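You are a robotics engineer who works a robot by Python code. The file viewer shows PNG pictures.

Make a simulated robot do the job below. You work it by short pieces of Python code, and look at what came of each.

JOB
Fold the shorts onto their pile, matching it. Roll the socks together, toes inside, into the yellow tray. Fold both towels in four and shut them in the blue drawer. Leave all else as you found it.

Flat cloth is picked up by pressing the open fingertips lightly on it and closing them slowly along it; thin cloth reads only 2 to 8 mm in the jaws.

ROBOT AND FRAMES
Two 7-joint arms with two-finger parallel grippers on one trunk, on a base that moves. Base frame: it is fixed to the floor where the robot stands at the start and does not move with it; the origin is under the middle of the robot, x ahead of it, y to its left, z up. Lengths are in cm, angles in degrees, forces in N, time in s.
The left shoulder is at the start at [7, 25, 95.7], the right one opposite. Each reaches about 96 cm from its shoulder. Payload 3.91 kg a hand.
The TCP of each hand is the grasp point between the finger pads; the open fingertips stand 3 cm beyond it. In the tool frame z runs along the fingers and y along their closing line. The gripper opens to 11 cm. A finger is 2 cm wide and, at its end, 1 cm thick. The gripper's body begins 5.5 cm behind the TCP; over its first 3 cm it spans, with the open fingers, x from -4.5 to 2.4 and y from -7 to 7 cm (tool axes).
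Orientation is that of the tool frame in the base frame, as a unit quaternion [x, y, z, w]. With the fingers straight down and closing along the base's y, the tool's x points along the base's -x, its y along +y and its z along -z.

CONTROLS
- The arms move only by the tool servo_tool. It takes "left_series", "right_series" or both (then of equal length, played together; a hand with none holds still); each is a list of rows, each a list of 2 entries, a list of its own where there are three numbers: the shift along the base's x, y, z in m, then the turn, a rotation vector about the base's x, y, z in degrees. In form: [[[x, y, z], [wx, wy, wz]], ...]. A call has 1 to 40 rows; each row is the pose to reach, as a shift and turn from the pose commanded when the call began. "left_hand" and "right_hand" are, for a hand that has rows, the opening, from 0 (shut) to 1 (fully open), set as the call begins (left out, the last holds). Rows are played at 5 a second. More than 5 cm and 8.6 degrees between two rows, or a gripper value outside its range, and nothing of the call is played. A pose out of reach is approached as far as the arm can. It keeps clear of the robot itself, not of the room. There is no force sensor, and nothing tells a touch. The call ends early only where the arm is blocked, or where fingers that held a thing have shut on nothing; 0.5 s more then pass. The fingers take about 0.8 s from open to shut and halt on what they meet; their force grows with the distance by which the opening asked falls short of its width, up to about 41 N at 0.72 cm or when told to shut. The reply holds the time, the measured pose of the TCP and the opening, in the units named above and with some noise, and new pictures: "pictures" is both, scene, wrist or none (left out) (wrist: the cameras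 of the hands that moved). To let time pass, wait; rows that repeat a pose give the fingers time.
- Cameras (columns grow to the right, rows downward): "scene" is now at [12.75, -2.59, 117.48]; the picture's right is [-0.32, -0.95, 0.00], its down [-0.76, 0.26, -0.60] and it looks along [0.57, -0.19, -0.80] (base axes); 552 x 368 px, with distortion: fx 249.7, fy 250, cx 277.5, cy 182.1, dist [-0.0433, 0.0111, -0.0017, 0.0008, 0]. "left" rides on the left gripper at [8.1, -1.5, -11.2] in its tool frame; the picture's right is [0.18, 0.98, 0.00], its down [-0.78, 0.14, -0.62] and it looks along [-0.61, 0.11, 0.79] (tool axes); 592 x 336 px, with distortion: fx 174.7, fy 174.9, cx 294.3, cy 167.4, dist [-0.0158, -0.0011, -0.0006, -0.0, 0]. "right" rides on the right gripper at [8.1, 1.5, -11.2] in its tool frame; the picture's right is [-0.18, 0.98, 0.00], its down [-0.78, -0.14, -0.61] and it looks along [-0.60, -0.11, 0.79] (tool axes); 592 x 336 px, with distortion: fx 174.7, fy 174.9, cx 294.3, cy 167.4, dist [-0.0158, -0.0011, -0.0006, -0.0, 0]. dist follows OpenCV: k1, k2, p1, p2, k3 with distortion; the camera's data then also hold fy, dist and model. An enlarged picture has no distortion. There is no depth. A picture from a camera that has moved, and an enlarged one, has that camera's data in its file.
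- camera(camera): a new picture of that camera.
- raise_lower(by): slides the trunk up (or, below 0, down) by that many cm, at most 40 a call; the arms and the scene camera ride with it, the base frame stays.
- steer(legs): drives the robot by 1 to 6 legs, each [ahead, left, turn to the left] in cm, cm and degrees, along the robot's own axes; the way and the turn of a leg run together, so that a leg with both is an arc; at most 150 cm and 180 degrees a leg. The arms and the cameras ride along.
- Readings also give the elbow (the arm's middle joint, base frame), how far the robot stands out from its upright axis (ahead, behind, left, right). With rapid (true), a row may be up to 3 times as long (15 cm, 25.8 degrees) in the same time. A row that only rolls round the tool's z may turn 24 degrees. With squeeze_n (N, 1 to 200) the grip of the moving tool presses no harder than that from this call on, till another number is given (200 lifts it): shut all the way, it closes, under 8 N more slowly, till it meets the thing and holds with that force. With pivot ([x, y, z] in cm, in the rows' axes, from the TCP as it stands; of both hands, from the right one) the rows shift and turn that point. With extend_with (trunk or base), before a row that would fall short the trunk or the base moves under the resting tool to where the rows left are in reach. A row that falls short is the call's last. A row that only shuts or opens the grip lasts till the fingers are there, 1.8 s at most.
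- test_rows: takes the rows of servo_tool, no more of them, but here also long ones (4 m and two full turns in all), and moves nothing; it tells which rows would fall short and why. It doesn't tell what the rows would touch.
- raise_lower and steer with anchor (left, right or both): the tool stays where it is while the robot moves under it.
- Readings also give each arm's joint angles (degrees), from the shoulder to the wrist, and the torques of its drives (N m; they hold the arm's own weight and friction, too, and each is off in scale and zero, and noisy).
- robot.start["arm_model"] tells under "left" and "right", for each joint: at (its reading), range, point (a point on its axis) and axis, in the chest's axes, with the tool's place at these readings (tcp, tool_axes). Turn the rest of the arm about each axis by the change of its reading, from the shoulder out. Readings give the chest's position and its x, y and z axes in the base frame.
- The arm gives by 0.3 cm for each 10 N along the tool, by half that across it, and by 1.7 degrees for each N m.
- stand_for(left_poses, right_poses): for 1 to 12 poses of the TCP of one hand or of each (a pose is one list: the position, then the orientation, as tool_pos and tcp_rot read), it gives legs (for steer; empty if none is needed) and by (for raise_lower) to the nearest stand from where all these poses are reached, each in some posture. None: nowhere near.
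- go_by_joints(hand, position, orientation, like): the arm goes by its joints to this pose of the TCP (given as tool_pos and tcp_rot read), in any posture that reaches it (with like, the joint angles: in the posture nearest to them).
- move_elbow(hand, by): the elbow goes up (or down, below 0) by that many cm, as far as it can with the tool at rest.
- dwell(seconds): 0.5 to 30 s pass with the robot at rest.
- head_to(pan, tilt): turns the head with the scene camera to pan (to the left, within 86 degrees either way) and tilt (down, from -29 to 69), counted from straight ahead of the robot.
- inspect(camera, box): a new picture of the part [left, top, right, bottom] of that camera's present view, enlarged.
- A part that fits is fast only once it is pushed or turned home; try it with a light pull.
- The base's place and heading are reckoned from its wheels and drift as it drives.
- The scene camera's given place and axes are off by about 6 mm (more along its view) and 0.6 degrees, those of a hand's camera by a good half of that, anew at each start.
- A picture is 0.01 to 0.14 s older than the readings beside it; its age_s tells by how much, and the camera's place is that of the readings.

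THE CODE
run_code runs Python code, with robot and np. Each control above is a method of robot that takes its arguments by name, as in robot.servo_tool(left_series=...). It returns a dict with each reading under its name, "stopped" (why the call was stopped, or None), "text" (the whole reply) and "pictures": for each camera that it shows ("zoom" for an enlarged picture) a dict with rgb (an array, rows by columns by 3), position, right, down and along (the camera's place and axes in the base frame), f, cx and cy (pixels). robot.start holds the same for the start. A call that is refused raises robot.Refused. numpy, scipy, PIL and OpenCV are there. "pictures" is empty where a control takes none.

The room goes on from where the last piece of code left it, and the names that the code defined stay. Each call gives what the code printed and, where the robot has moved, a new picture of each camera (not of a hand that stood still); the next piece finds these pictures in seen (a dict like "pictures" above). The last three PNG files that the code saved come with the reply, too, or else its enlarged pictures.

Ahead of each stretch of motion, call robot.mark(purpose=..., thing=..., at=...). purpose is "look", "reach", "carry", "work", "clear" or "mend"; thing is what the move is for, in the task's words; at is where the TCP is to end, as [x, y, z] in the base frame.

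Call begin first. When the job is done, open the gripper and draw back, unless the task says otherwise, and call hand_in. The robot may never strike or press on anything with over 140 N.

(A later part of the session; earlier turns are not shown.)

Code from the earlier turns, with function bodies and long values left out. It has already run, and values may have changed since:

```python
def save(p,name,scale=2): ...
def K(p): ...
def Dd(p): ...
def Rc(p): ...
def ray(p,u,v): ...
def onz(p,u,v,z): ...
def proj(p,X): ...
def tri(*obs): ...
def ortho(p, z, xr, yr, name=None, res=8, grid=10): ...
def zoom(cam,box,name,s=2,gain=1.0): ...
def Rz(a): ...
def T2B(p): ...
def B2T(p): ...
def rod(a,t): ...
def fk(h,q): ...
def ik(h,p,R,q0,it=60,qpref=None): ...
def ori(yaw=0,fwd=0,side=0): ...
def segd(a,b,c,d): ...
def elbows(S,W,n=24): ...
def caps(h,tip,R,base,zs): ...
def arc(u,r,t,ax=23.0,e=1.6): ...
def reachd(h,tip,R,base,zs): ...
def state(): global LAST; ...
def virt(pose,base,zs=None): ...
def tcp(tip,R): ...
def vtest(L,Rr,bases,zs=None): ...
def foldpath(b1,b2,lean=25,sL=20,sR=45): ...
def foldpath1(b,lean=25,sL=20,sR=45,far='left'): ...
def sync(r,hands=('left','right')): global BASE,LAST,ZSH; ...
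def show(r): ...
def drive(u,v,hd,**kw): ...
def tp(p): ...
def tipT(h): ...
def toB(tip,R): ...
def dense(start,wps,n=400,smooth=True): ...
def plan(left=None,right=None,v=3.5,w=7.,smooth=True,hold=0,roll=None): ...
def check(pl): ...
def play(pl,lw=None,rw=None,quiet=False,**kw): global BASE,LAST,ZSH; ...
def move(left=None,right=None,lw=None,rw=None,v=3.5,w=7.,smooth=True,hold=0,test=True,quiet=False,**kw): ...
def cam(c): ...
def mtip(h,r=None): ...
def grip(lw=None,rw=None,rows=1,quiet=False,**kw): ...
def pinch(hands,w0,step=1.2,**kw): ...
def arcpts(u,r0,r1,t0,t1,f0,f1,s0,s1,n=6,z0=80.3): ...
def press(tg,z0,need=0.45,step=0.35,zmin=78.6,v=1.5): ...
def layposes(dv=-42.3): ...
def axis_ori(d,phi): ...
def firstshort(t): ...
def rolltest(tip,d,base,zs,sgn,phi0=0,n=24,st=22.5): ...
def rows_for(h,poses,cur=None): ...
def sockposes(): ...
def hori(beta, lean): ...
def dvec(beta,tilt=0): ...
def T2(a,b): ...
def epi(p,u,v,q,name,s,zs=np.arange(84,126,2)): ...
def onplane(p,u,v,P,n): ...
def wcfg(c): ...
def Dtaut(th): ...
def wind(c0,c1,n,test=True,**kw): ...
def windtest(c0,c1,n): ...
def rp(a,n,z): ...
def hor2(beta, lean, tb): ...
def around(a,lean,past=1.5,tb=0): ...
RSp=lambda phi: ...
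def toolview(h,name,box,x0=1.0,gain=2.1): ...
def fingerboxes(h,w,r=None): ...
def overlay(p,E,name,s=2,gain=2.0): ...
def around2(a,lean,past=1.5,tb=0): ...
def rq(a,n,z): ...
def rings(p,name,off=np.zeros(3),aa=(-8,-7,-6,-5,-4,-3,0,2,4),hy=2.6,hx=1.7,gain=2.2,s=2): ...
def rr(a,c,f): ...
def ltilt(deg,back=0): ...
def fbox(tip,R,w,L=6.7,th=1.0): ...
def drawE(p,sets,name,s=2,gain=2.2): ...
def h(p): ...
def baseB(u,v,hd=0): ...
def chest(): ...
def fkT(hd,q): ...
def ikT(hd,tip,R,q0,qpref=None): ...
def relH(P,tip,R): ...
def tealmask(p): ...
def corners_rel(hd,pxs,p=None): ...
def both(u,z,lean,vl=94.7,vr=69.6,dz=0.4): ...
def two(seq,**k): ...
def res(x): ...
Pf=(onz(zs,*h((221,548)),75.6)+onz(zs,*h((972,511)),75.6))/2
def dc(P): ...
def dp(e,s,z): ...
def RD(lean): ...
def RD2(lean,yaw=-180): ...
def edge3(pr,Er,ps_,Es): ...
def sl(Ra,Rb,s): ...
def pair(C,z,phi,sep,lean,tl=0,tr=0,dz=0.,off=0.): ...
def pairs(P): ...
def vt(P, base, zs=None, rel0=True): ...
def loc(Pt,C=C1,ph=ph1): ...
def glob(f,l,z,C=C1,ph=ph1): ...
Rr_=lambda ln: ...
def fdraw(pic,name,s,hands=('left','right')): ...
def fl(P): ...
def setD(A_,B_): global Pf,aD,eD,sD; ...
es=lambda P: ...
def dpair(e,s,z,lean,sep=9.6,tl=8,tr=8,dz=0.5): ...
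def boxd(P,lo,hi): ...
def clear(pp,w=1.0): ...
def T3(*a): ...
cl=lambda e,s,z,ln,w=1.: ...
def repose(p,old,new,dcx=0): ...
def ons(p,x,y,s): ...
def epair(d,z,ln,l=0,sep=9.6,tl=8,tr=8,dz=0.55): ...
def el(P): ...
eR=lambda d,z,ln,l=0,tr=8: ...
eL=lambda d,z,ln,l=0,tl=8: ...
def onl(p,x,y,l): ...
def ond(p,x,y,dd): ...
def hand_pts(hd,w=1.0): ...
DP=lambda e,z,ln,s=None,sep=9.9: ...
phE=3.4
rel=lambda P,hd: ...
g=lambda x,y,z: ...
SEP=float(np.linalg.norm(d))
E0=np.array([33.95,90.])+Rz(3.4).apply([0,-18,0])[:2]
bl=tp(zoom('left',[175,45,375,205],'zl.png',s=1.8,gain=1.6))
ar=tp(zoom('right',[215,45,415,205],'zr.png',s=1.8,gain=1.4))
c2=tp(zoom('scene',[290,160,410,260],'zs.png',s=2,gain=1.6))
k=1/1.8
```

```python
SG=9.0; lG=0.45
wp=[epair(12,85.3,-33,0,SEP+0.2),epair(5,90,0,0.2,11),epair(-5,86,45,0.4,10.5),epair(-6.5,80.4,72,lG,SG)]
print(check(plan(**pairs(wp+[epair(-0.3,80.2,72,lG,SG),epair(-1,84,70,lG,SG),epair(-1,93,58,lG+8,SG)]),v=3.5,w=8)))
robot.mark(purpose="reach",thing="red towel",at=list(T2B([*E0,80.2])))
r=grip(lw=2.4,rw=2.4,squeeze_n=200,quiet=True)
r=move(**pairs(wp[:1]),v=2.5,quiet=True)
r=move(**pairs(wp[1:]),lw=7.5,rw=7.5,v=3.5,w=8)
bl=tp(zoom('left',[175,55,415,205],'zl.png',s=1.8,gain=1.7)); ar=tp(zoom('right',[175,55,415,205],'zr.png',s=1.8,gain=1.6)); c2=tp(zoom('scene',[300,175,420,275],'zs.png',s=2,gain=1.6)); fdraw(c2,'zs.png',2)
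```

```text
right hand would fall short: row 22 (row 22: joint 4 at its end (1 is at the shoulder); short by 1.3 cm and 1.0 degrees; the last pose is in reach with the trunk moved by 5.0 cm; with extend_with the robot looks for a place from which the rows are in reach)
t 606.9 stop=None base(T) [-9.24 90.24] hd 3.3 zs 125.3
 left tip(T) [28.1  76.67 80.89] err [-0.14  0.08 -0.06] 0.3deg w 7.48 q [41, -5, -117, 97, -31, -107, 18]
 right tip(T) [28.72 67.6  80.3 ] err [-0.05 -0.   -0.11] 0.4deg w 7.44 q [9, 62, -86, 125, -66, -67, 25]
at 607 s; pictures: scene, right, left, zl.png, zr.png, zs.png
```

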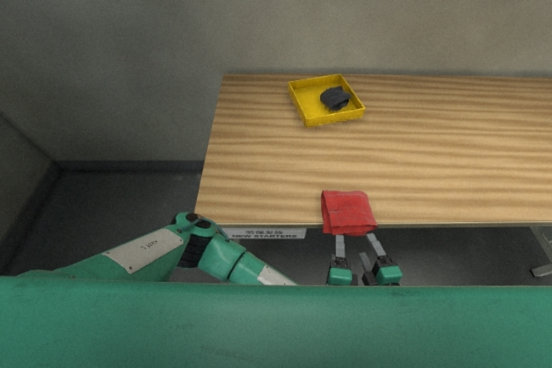

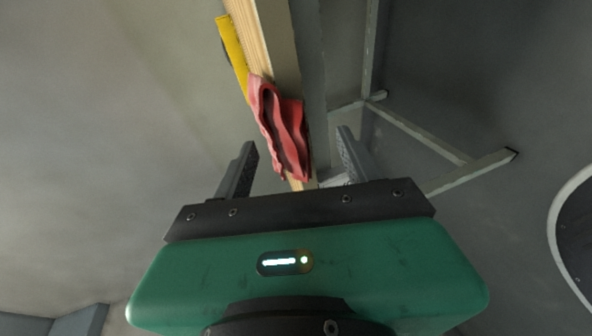

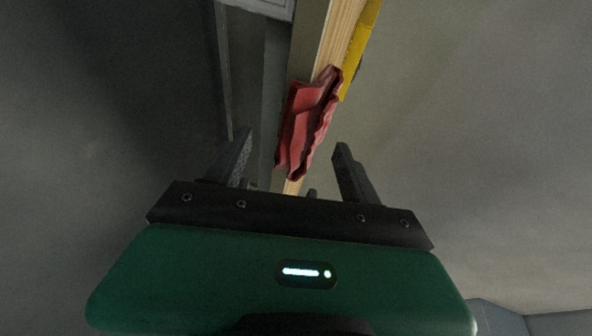

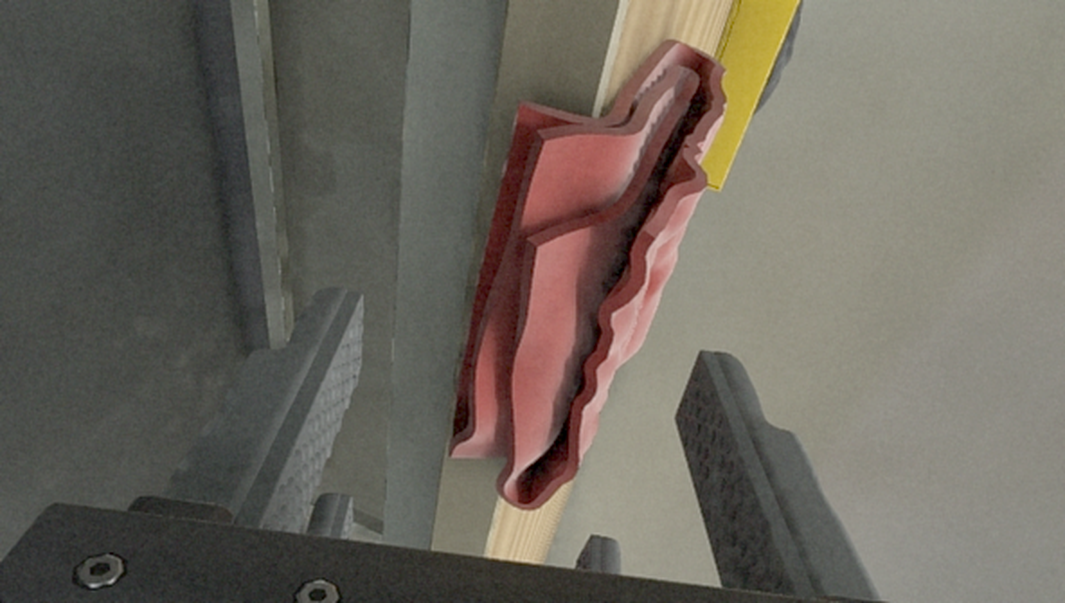

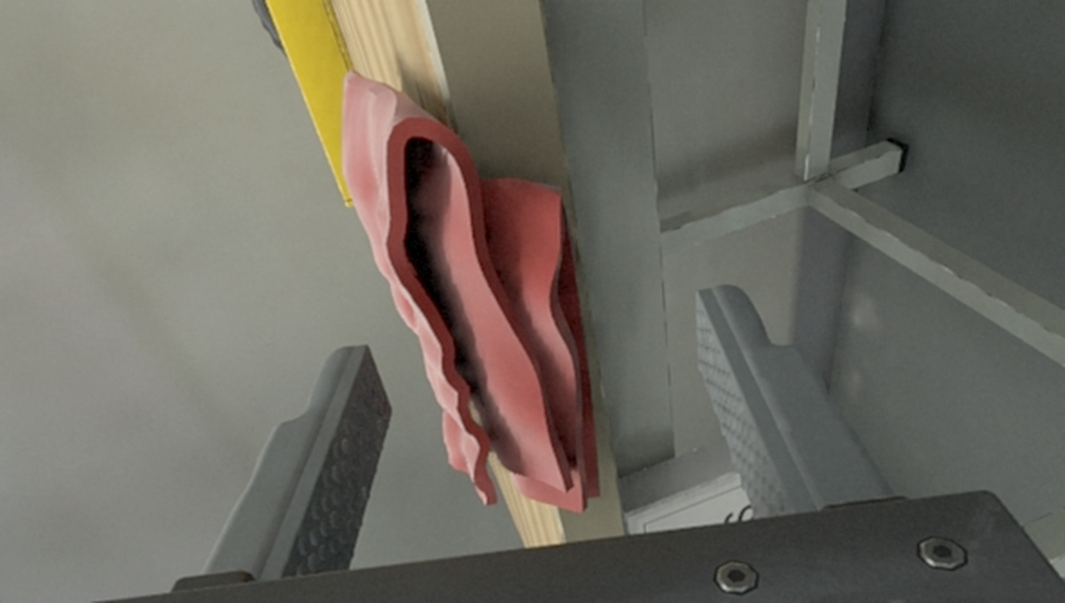

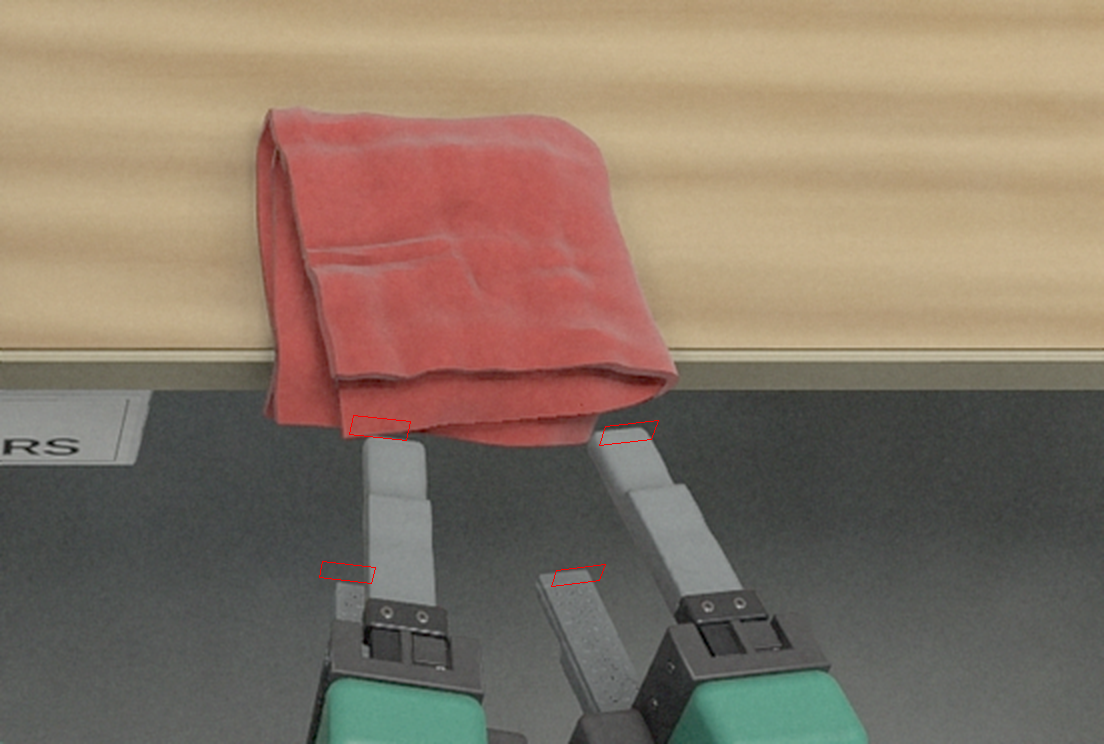

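```python
k=1/1.8
print('L',[el(ond(bl,x*k,y*k,0.15)) for x,y in [(620,5),(597,112),(507,5),(445,470)]])
print('R',[el(ond(ar,x*k,y*k,0.15)) for x,y in [(426,5),(450,120),(542,5),(618,500)]])
for n,pl_,pr_ in (('bottom',(522,102),(598,495)),('3rd',(540,130),(585,511)),('2nd',(528,237),(573,489)),('top',(648,235),(492,504)),('bot tube',(452,457),(558,188)),('top tube',(520,508),(420,118))): print(n,el(T3((bl,pl_[0]*k,pl_[1]*k),(ar,pr_[0]*k,pr_[1]*k))))
def gpair(d,z,ln,l=0.55,sep=8.2,t=11): return epair(d,z,ln,l,sep,t,t,0.6)
print(check(plan(**pairs([gpair(-4,79.8,72),gpair(0.7,79.7,72),gpair(-0.3,80.2,72),gpair(0,85,68),gpair(6,93,55,6)]),v=3,w=8)))
```

```text
L [array([ 0.15, 10.9 , 79.83]), array([ 0.15,  8.37, 79.9 ]), array([ 0.15, 10.17, 76.95]), array([ 0.15, -7.77, 77.04])]
R [array([ 0.15, -9.94, 79.38]), array([ 0.15, -7.25, 79.52]), array([ 0.15, -9.2 , 76.47]), array([ 0.15, 10.81, 76.38])]
bottom [-1.02  8.41 77.85]
3rd [-1.77  8.17 78.69]
2nd [-2.57  5.67 79.15]
top [-1.31  6.24 82.15]
bot tube [-1.36 -5.19 77.51]
top tube [-0.37 -7.71 80.56]
every row is in reach
at 607 s; pictures: scene
```

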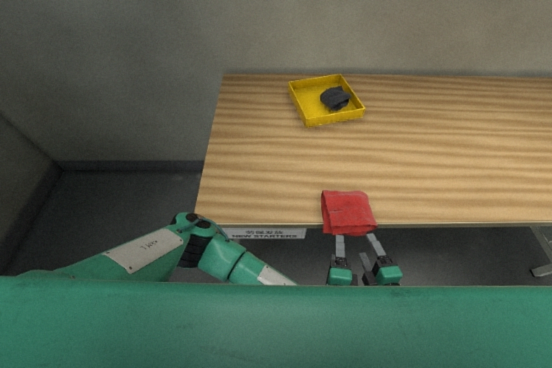

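```python
r=move(**pairs([gpair(-4,79.6,72),gpair(1.6,79.45,72),gpair(1.0,80.1,72)]),lw=8.6,rw=8.6,v=1.6,w=6,smooth=0.2)
bl2=tp(zoom('left',[195,65,395,205],'zl.png',s=1.8,gain=1.7)); ar2=tp(zoom('right',[195,65,395,205],'zr.png',s=1.8,gain=1.6))
```

```text
t 608.9 stop=None base(T) [-9.24 90.24] hd 3.3 zs 125.2
 left tip(T) [35.7  76.82 80.66] err [-0.04  0.08 -0.03] 0.3deg w 8.56 q [44, -1, -111, 94, -30, -94, 16]
 right tip(T) [36.19 68.5  80.03] err [-0.03 -0.05 -0.07] 0.2deg w 8.56 q [16, 61, -82, 120, -59, -57, 25]
at 609 s; pictures: scene, right, left, zl.png, zr.png
```

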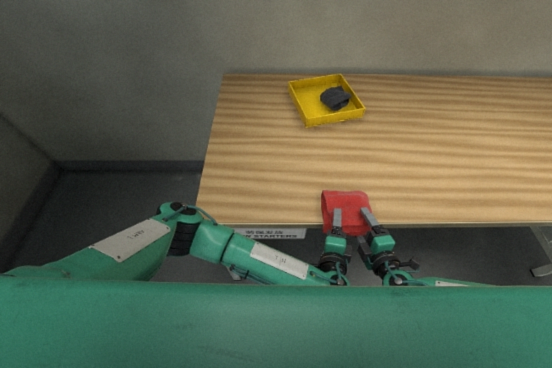

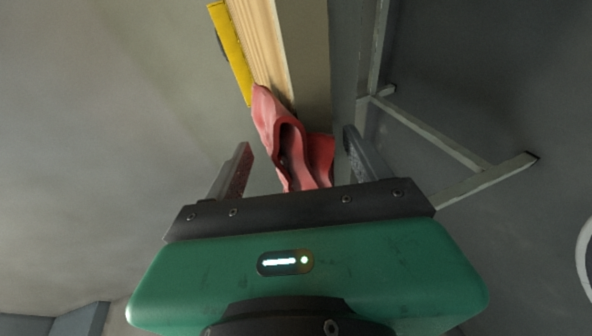

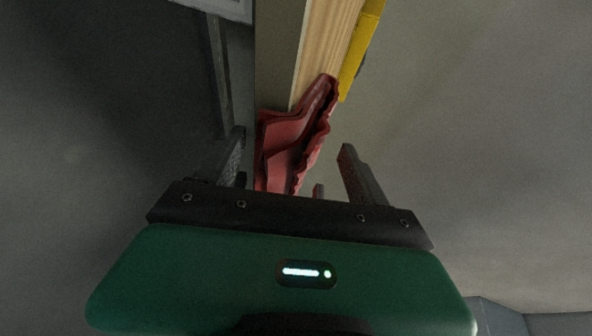

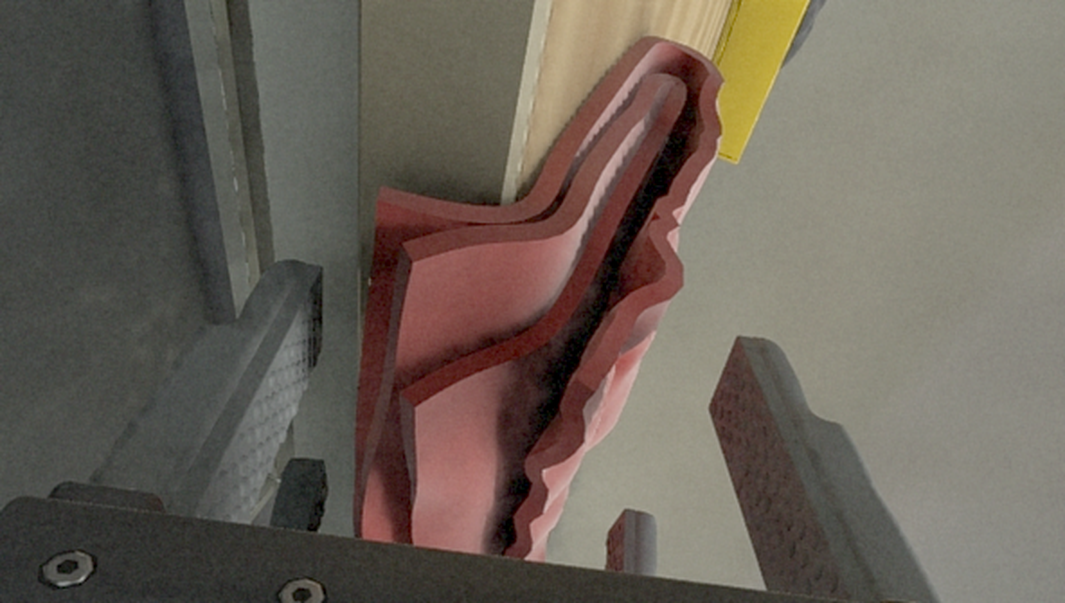

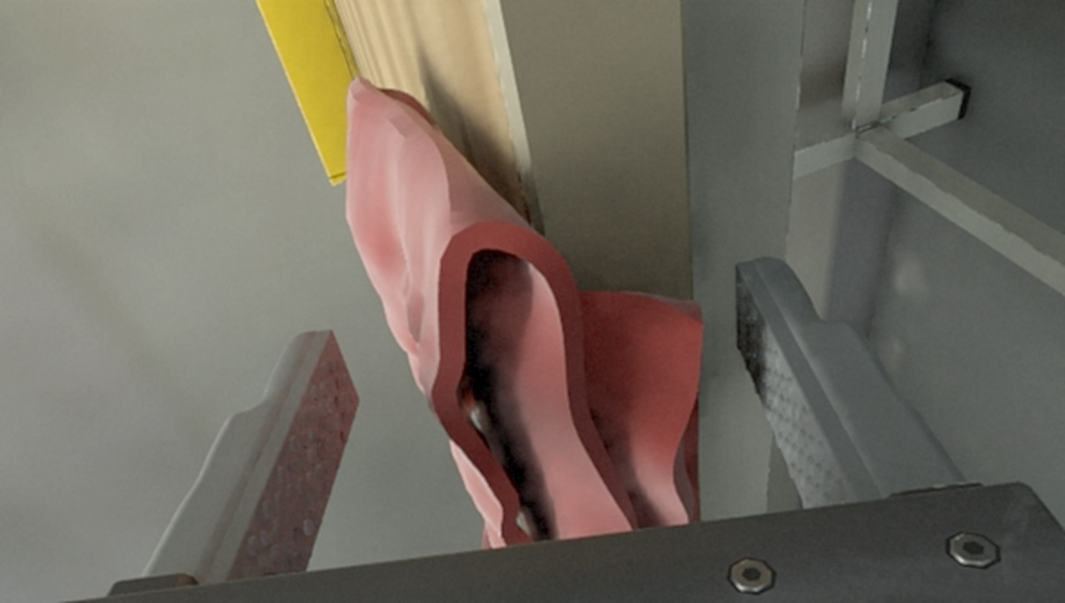

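```python
def ray(p,x,y):
    d=onz(p,x,y,p['position'][2]-10)-p['position']
    return (d if d@p['along']>0 else -d)/np.linalg.norm(d)
def line2(p1,a1,b1,p2,a2,b2,l):
    n1=np.cross(ray(p1,*a1),ray(p1,*b1)); n2=np.cross(ray(p2,*a2),ray(p2,*b2)); n3=Rz(phE).apply([0,1,0])
    return el(np.linalg.solve(np.array([n1,n2,n3]),[n1@p1['position'],n2@p2['position'],n3@np.r_[E0,0]+l]))
K=lambda x,y:(x/1.8,y/1.8)
print('R lower edge',line2(ar,K(542,5),K(618,500),ar2,K(681,5),K(692,290),-4),'upper',line2(ar,K(426,5),K(450,120),ar2,K(498,5),K(535,200),-6))
print('L lower edge',line2(bl,K(507,5),K(445,470),bl2,K(359,5),K(360,260),5),'upper',line2(bl,K(614,5),K(592,112),bl2,K(533,5),K(502,200),8))
print('R bottom tube',el(T3((ar,*K(558,188)),(ar2,*K(702,305)))),'top tube',el(T3((ar,*K(420,118)),(ar2,*K(495,223)))))
print('L bottom',el(T3((bl,*K(522,102)),(bl2,*K(380,188)))),'top',el(T3((bl,*K(648,235)),(bl2,*K(572,385)))))
```

```text
Traceback (most recent call last):
  File "code255", line 3, in ray
    d=onz(p,x,y,p['position'][2]-10)-p['position']
      ~~~^^^^^^^^^^^^^^^^^^^^^^^^^^^
  File "code2", line 12, in onz
    o,d=ray(p,u,v); return o+d*(z-o[2])/d[2]
        ~~~^^^^^^^
  File "code255", line 3, in ray
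    d=onz(p,x,y,p['position'][2]-10)-p['position']
      ~~~^^^^^^^^^^^^^^^^^^^^^^^^^^^
  File "code2", line 12, in onz
    o,d=ray(p,u,v); return o+d*(z-o[2])/d[2]
        ~~~^^^^^^^
RecursionError: maximum recursion depth exceeded
at 609 s; pictures: none, as the robot has not moved
```

```python
import linecache, ast
src=''.join(linecache.getlines('code2'))
fn=[n for n in ast.parse(src).body if isinstance(n,ast.FunctionDef) and n.name=='ray']
code_=ast.get_source_segment(src,fn[0]); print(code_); exec(code_)
dr=lambda p,x,y: ray(p,x,y)[1]
def line2(p1,a1,b1,p2,a2,b2,l):
    n1=np.cross(dr(p1,*a1),dr(p1,*b1)); n2=np.cross(dr(p2,*a2),dr(p2,*b2)); n3=Rz(phE).apply([0,1,0])
    return el(np.linalg.solve(np.array([n1,n2,n3]),[n1@p1['position'],n2@p2['position'],n3@np.r_[E0,0]+l]))
K=lambda x,y:(x/1.8,y/1.8)
print('R lower edge',line2(ar,K(542,5),K(618,500),ar2,K(681,5),K(692,290),-4),'upper',line2(ar,K(426,5),K(450,120),ar2,K(498,5),K(535,200),-6))
print('L lower edge',line2(bl,K(507,5),K(445,470),bl2,K(359,5),K(360,260),5),'upper',line2(bl,K(614,5),K(592,112),bl2,K(533,5),K(502,200),8))
print('R bottom tube',el(T3((ar,*K(558,188)),(ar2,*K(702,305)))),'top tube',el(T3((ar,*K(420,118)),(ar2,*K(495,223)))))
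print('L bottom',el(T3((bl,*K(522,102)),(bl2,*K(380,188)))),'top',el(T3((bl,*K(648,235)),(bl2,*K(572,385)))))
```

```text
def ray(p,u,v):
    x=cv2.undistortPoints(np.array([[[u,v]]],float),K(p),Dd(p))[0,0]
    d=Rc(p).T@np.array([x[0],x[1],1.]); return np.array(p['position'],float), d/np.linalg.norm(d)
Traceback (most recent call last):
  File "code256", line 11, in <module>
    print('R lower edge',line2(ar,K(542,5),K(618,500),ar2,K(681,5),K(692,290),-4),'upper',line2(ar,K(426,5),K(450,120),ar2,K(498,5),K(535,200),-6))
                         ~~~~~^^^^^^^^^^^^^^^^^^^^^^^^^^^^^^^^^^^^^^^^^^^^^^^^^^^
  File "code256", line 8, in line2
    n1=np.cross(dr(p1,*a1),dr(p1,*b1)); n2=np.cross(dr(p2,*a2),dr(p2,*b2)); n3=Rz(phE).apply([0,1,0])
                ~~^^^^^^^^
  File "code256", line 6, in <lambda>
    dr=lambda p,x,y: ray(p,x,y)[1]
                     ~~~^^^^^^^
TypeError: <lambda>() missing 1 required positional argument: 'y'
at 609 s; pictures: none, as the robot has not moved
```

```python
t_=ast.parse(src); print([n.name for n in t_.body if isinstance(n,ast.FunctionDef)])
for n in t_.body:
    if (isinstance(n,ast.FunctionDef) and n.name=='K') or (isinstance(n,ast.Assign) and getattr(n.targets[0],'id','')=='K'):
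        print(ast.get_source_segment(src,n)); exec(ast.get_source_segment(src,n))
px8=lambda x,y:(x/1.8,y/1.8)
print('R lower edge',line2(ar,px8(542,5),px8(618,500),ar2,px8(681,5),px8(692,290),-4),'upper',line2(ar,px8(426,5),px8(450,120),ar2,px8(498,5),px8(535,200),-6))
print('L lower edge',line2(bl,px8(507,5),px8(445,470),bl2,px8(359,5),px8(360,260),5),'upper',line2(bl,px8(614,5),px8(592,112),bl2,px8(533,5),px8(502,200),8))
print('R bottom tube',el(T3((ar,*px8(558,188)),(ar2,*px8(702,305)))),'top tube',el(T3((ar,*px8(420,118)),(ar2,*px8(495,223)))))
print('L bottom',el(T3((bl,*px8(522,102)),(bl2,*px8(380,188)))),'top',el(T3((bl,*px8(648,235)),(bl2,*px8(572,385)))))
```

```text
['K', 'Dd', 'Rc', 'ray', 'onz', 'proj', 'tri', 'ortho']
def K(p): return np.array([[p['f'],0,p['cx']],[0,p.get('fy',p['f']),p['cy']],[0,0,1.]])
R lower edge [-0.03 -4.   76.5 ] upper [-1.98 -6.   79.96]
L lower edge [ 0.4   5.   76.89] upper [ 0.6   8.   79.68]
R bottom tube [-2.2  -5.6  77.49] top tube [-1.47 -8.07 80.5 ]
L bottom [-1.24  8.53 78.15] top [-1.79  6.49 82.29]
at 609 s; pictures: none, as the robot has not moved
```

```python
r=move(left=[gpair(0.05,80.0,72)[0]],right=[gpair(-0.3,80.15,72)[1]],v=0.4,lw=0,rw=0,squeeze_n=24,hold=5)
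bl2=tp(zoom('left',[225,65,375,205],'zl.png',s=1.8,gain=1.7)); ar2=tp(zoom('right',[225,65,375,205],'zr.png',s=1.8,gain=1.6)); c2=tp(zoom('scene',[300,175,420,275],'zs.png',s=2,gain=1.6))
```

```text
t 611.3 stop=None base(T) [-9.24 90.24] hd 3.3 zs 125.2
 left tip(T) [34.65 76.73 80.59] err [-0.15  0.05 -0.  ] 0.2deg w 1.48 q [43, -1, -112, 95, -31, -95, 16]
 right tip(T) [34.94 68.47 80.22] err [ 0.01 -0.    0.06] 0.3deg w 1.64 q [15, 62, -82, 121, -61, -58, 25]
at 612 s; pictures: scene, right, left, zl.png, zr.png, zs.png
```

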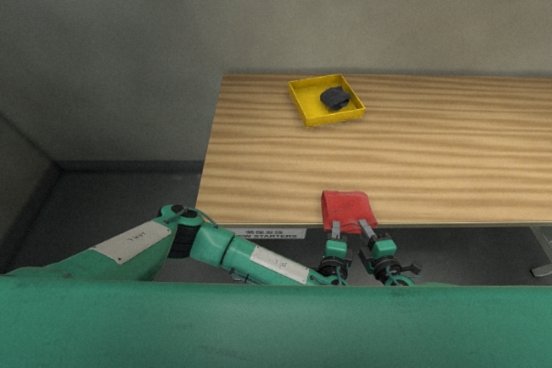

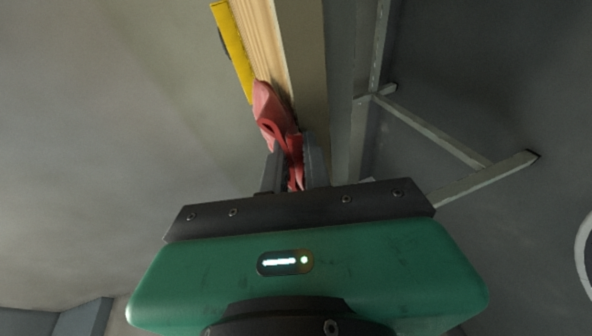

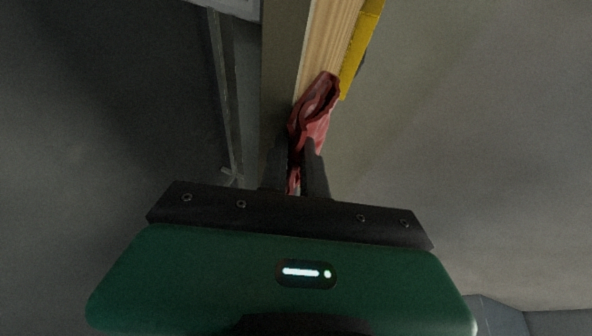

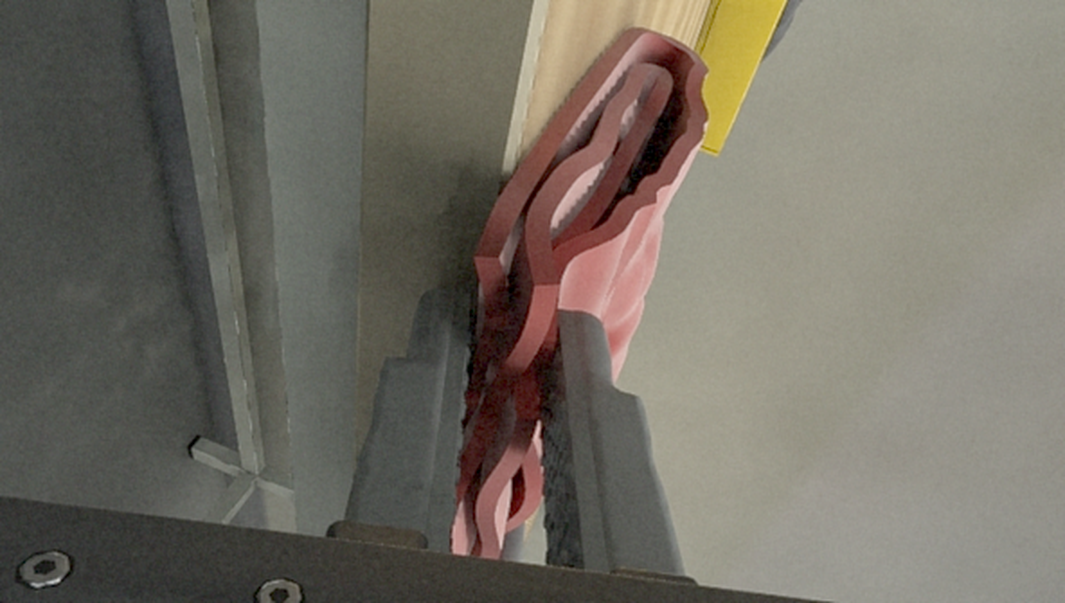

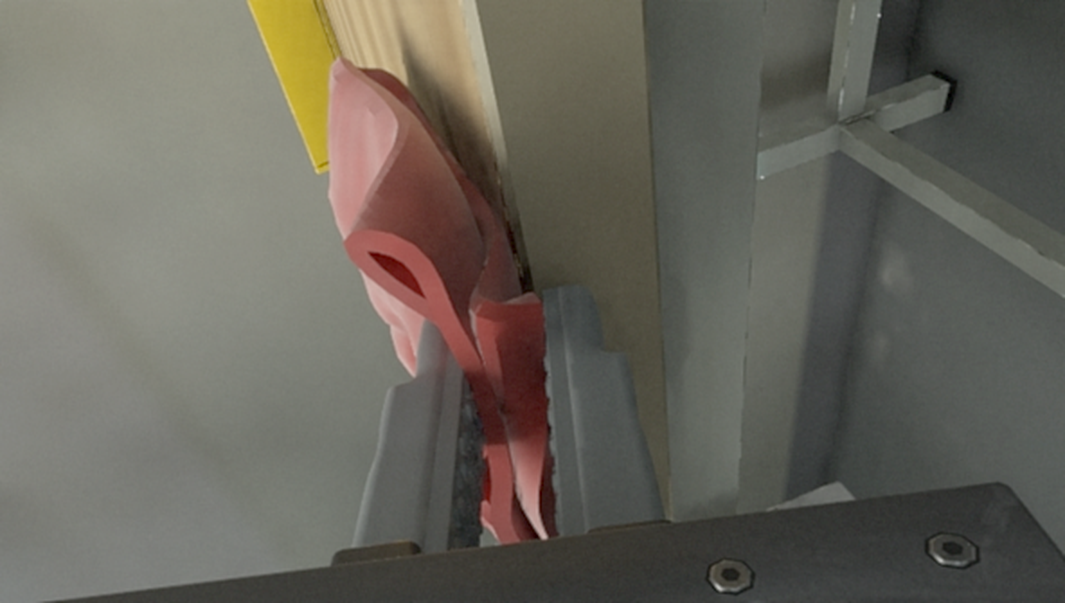

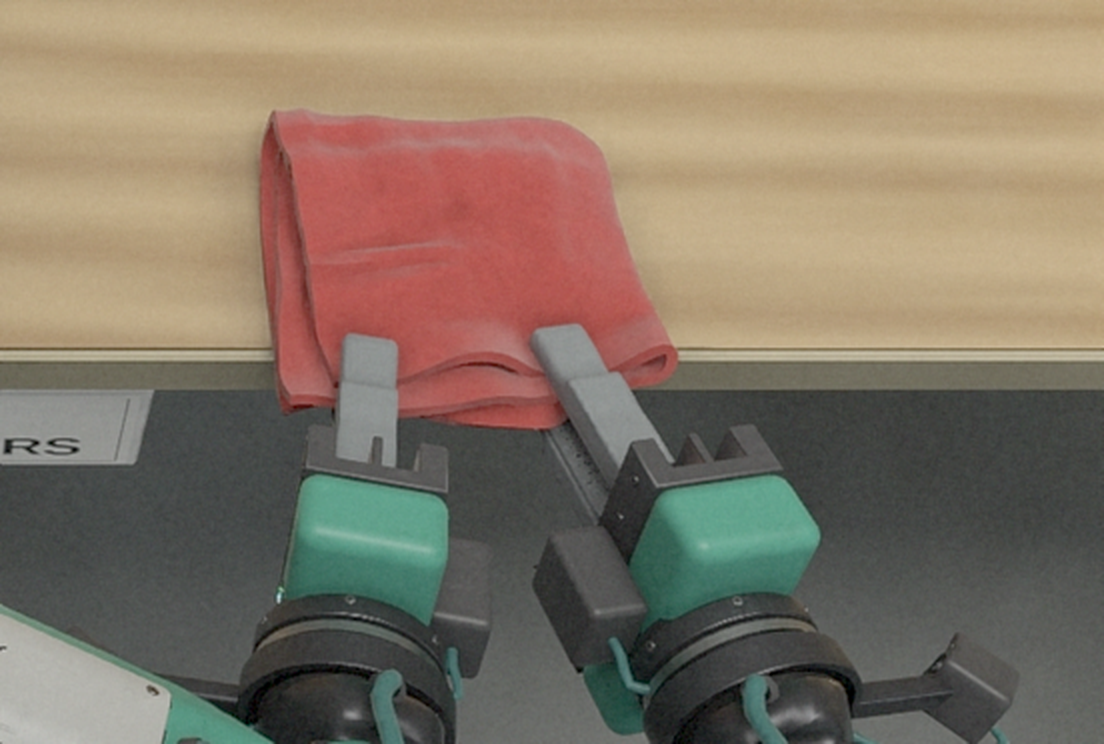

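```python
robot.mark(purpose="carry",thing="red towel",at=list(T2B(dp(20.3,8.5,63.2))))
r=move(**pairs([gpair(0,82,71,sep=8.4),gpair(1,87,66,2,8.6),gpair(6,94,56,7,8.6)]),v=1.8,w=5)
bl2=tp(zoom('left',[205,65,375,205],'zl.png',s=1.8,gain=1.7)); ar2=tp(zoom('right',[225,65,395,205],'zr.png',s=1.8,gain=1.5)); c2=tp(zoom('scene',[270,150,390,250],'zs.png',s=2,gain=1.6))
```

```text
t 614.4 stop=None base(T) [-9.24 90.24] hd 3.3 zs 125.2
 left tip(T) [40.21 83.53 94.72] err [-0.14 -0.12  0.09] 0.7deg w 0.96 q [55, 11, -92, 119, -3, -97, 1]
 right tip(T) [40.71 75.18 93.98] err [-0.13  0.06 -0.03] 0.7deg w 1.20 q [38, 59, -76, 139, -4, -68, -7]
at 615 s; pictures: scene, right, left, zl.png, zr.png, zs.png
```

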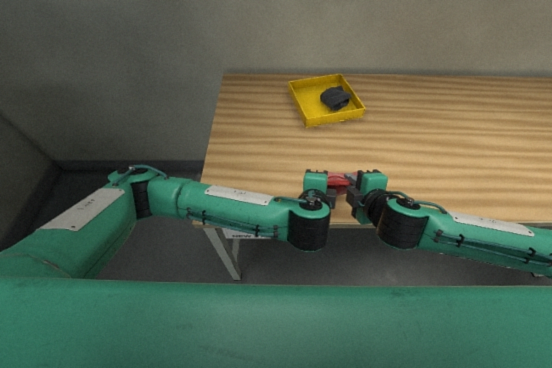

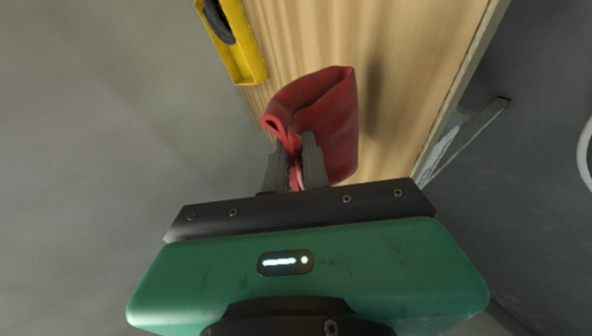

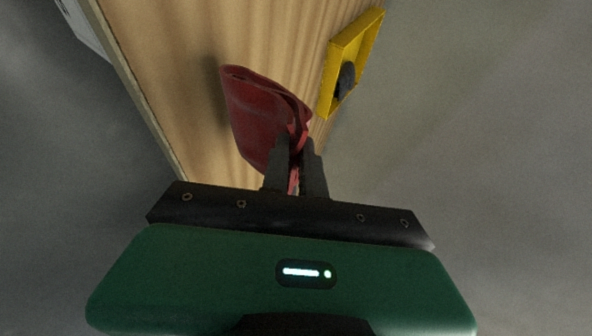

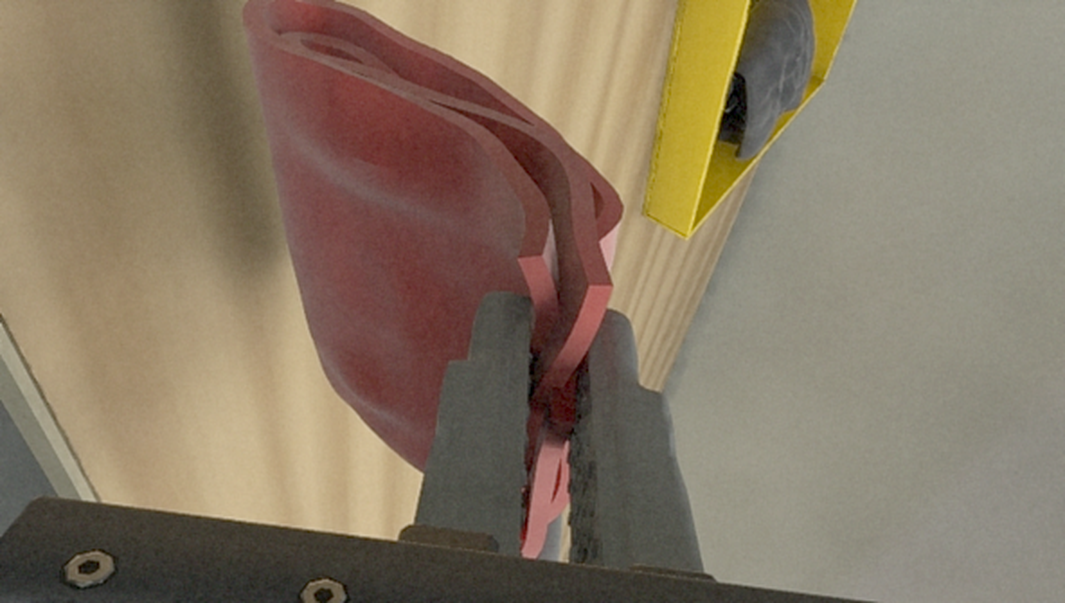

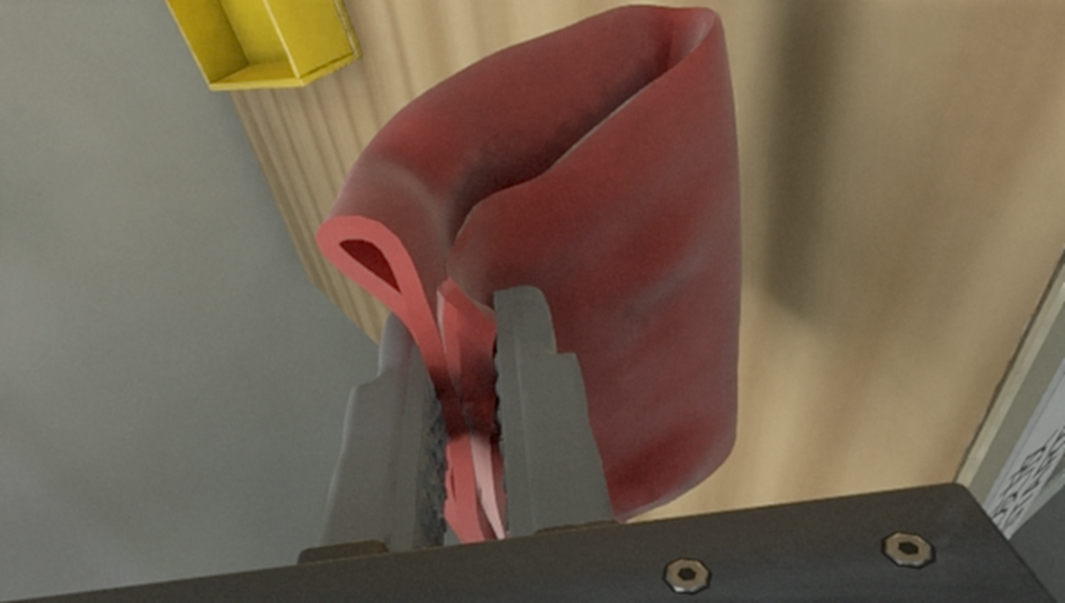

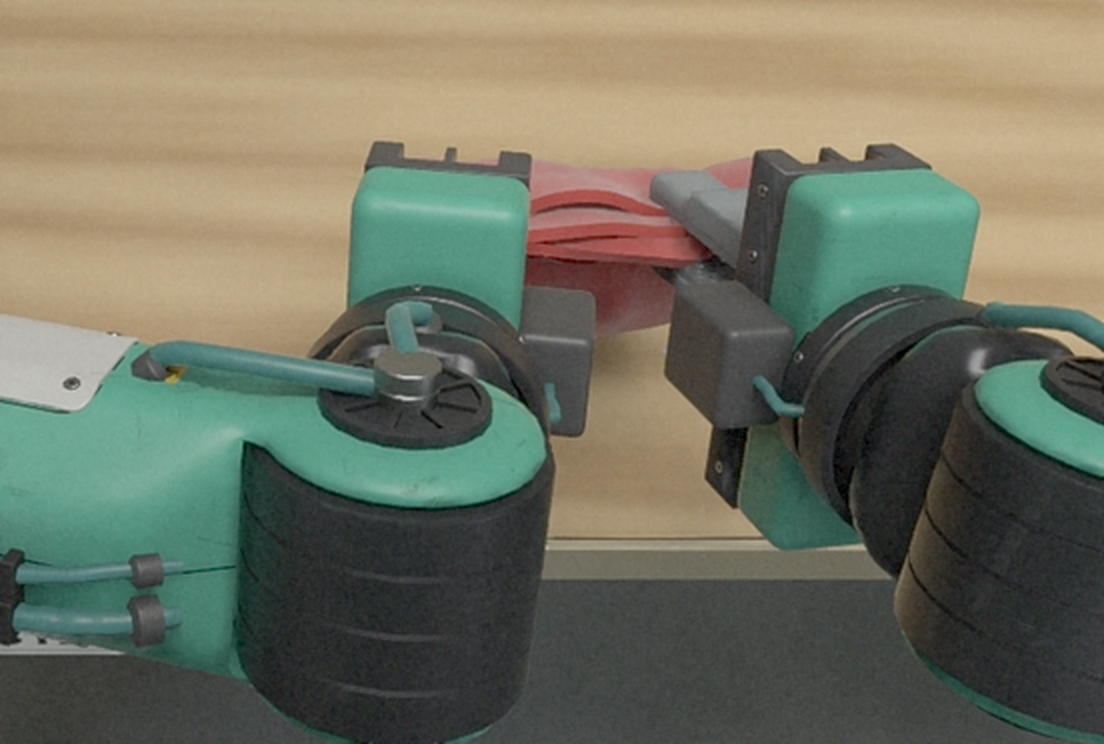

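```python
r=drive(-20.6,-19,2.8)
c2=tp(zoom('scene',[195,130,465,300],'zs.png',s=2,gain=1.4))
```

```text
t 621.0 stop=None base(T) [-20.79 -17.12] hd 4.0 zs 125.2
 left tip(T) [ 28.9  -23.3   94.72] err [0. 0. 0.] 0.0deg w 0.96 q [55, 11, -92, 119, -3, -96, 1]
 right tip(T) [ 29.41 -31.67  94.03] err [0. 0. 0.] 0.0deg w 1.20 q [38, 58, -76, 139, -4, -68, -7]
at 621 s; pictures: scene, right, left, zs.png
```

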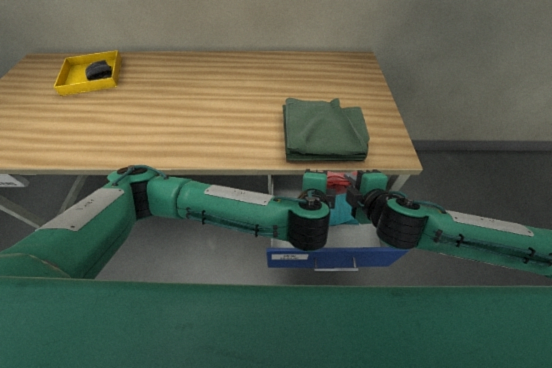

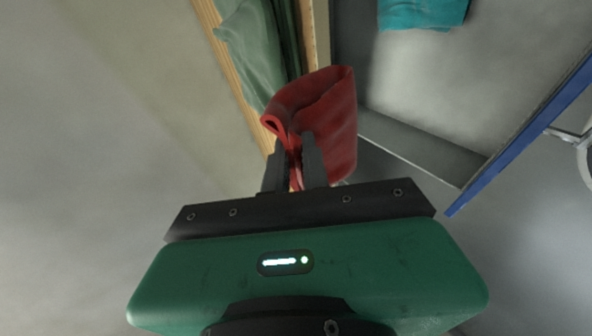

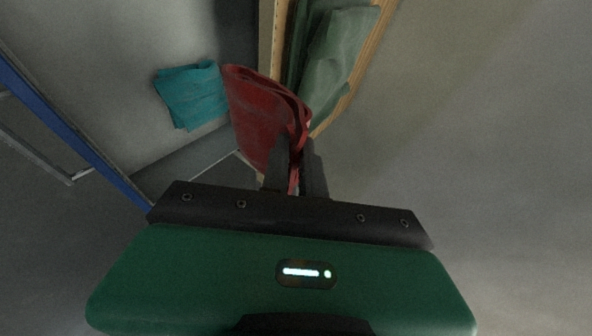

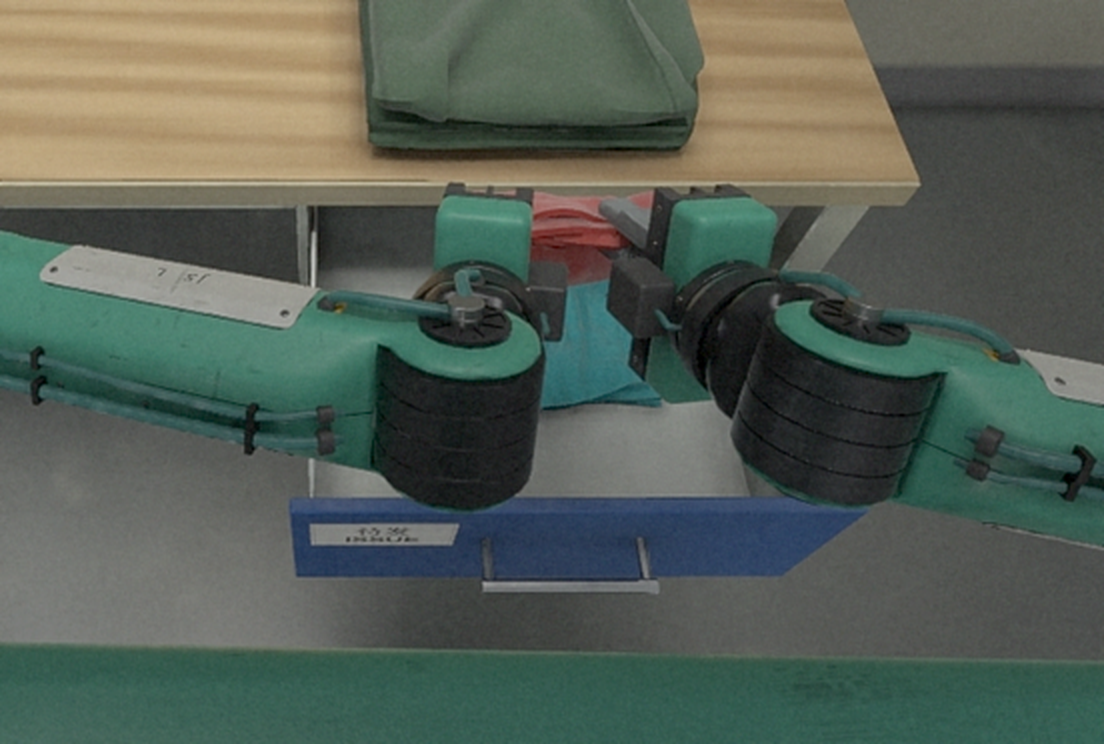

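```python
A_=onz(c2,290/2,512/2,75.7); M_=onz(c2,760/2,511/2,75.7); E1,E2=onz(c2,0,179/2,79.6),onz(c2,918/2,184/2,79.6)
sd=(E1-E2)/np.linalg.norm(E1-E2); a_=np.degrees(np.arctan2(-sd[0],sd[1])); print(a_,np.degrees(np.arctan2(-(A_-M_)[0],(A_-M_)[1])))
a_=np.radians(a_+0.25); sd=np.array([-np.sin(a_),np.cos(a_),0]); setD(A_,A_-41.9*sd)
print(Pf,aD,es(M_),es(E1),es(E2),es(onz(c2,483/2,586/2,69.25)),es(onz(c2,659/2,586/2,69.25)),es(onz(c2,312/2,480/2,70)))
print('bottom',es(T3((tp(seen['left']),222,67),(tp(seen['right']),357,165))),es(mtip('left')),es(mtip('right')))
sR=9.3
DR=lambda e,z,ln: dpair(e,sR,z,ln,8.6,11,11,0.6)
def clr(e,z,ln,w=1.): return {k_:[float(x) for x in v_] for k_,v_ in clear(DR(e,z,ln),w).items()}
SD=[(17,86,57),(20.5,77.5,58),(24,74,60),(26.8,72.3,62),(25,70.7,53),(21.3,67.8,41),(18.7,64.5,34),(17.6,62.9,31)]
for s in SD: print(s,clr(*s))
print(check(plan(**pairs([DR(*s) for s in SD]),v=2.4,w=5)))
```

```text
3.733547783625562 4.266025249062427
[ 16.49 -32.33  75.7 ] 3.9835477836255593 [  0.17 -13.    75.7 ] [27.06 45.95 79.6 ] [ 26.72 -31.05  79.6 ] [-3.51  6.5  69.25] [-3.47 -6.8  69.25] [ 4.46 19.54 70.  ]
bottom [13.33 11.11 84.34] [13.    8.14 94.72] [12.94 -0.24 94.03]
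(17, 86, 57) {'left': [11.5, 11.8, 15.7, 35.3], 'right': [11.0, 11.5, 19.7, 21.6]}
(20.5, 77.5, 58) {'left': [6.0, 5.3, 7.2, 32.6], 'right': [5.5, 5.3, 14.6, 14.6]}
(24, 74, 60) {'left': [4.4, 1.9, 3.5, 32.1], 'right': [3.8, 2.0, 13.6, 12.1]}
(26.8, 72.3, 62) {'left': [3.8, 1.3, 2.0, 31.9], 'right': [3.2, 1.4, 13.3, 11.2]}
(25, 70.7, 53) {'left': [4.4, 2.9, 1.9, 31.9], 'right': [3.9, 3.2, 13.3, 11.4]}
(21.3, 67.8, 41) {'left': [4.5, 6.2, 1.6, 31.9], 'right': [4.1, 6.2, 13.3, 11.2]}
(18.7, 64.5, 34) {'left': [2.8, 7.7, 1.3, 31.9], 'right': [2.4, 7.8, 13.3, 10.6]}
(17.6, 62.9, 31) {'left': [1.9, 8.6, 1.0, 31.9], 'right': [1.6, 8.8, 13.3, 10.2]}
every row is in reach
at 622 s; pictures: scene
```

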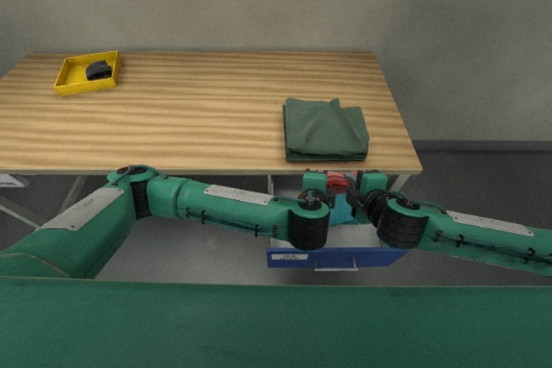

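```python
SD=[(17,86,57),(20.5,77.5,58),(24,73.6,59),(27.4,71.4,60),(25.4,70.0,51),(21.5,67.6,40)]
print(clr(27.4,71.4,60))
robot.mark(purpose="carry",thing="red towel",at=list(T2B(dp(17.8,sR,63))))
r=move(**pairs([DR(*s) for s in SD[:4]]),v=2.4,w=5,quiet=True)
a0=tp(zoom('left',[205,55,375,205],'zl0.png',s=1.4,gain=1.9))
r=move(**pairs([DR(*s) for s in SD[4:]]),v=1.3,w=4)
bl2=tp(zoom('left',[205,55,375,205],'zl.png',s=1.6,gain=1.9)); ar2=tp(zoom('right',[215,55,385,205],'zr.png',s=1.6,gain=1.8))
```

```text
{'left': [4.1, 0.9, 1.7, 31.9], 'right': [3.6, 1.4, 13.3, 11.0]}
t 627.3 stop=None base(T) [-20.8  -17.12] hd 4.0 zs 125.3
 left tip(T) [ 37.02 -17.32  68.19] err [ 0.02 -0.04 -0.02] 0.2deg w 0.96 q [48, 15, -98, 84, 4, -57, 6]
 right tip(T) [ 37.66 -25.82  67.58] err [ 0.06  0.02 -0.04] 0.4deg w 1.16 q [38, 36, -84, 94, 2, -46, -6]
at 628 s; pictures: scene, right, left, zl0.png, zl.png, zr.png
```

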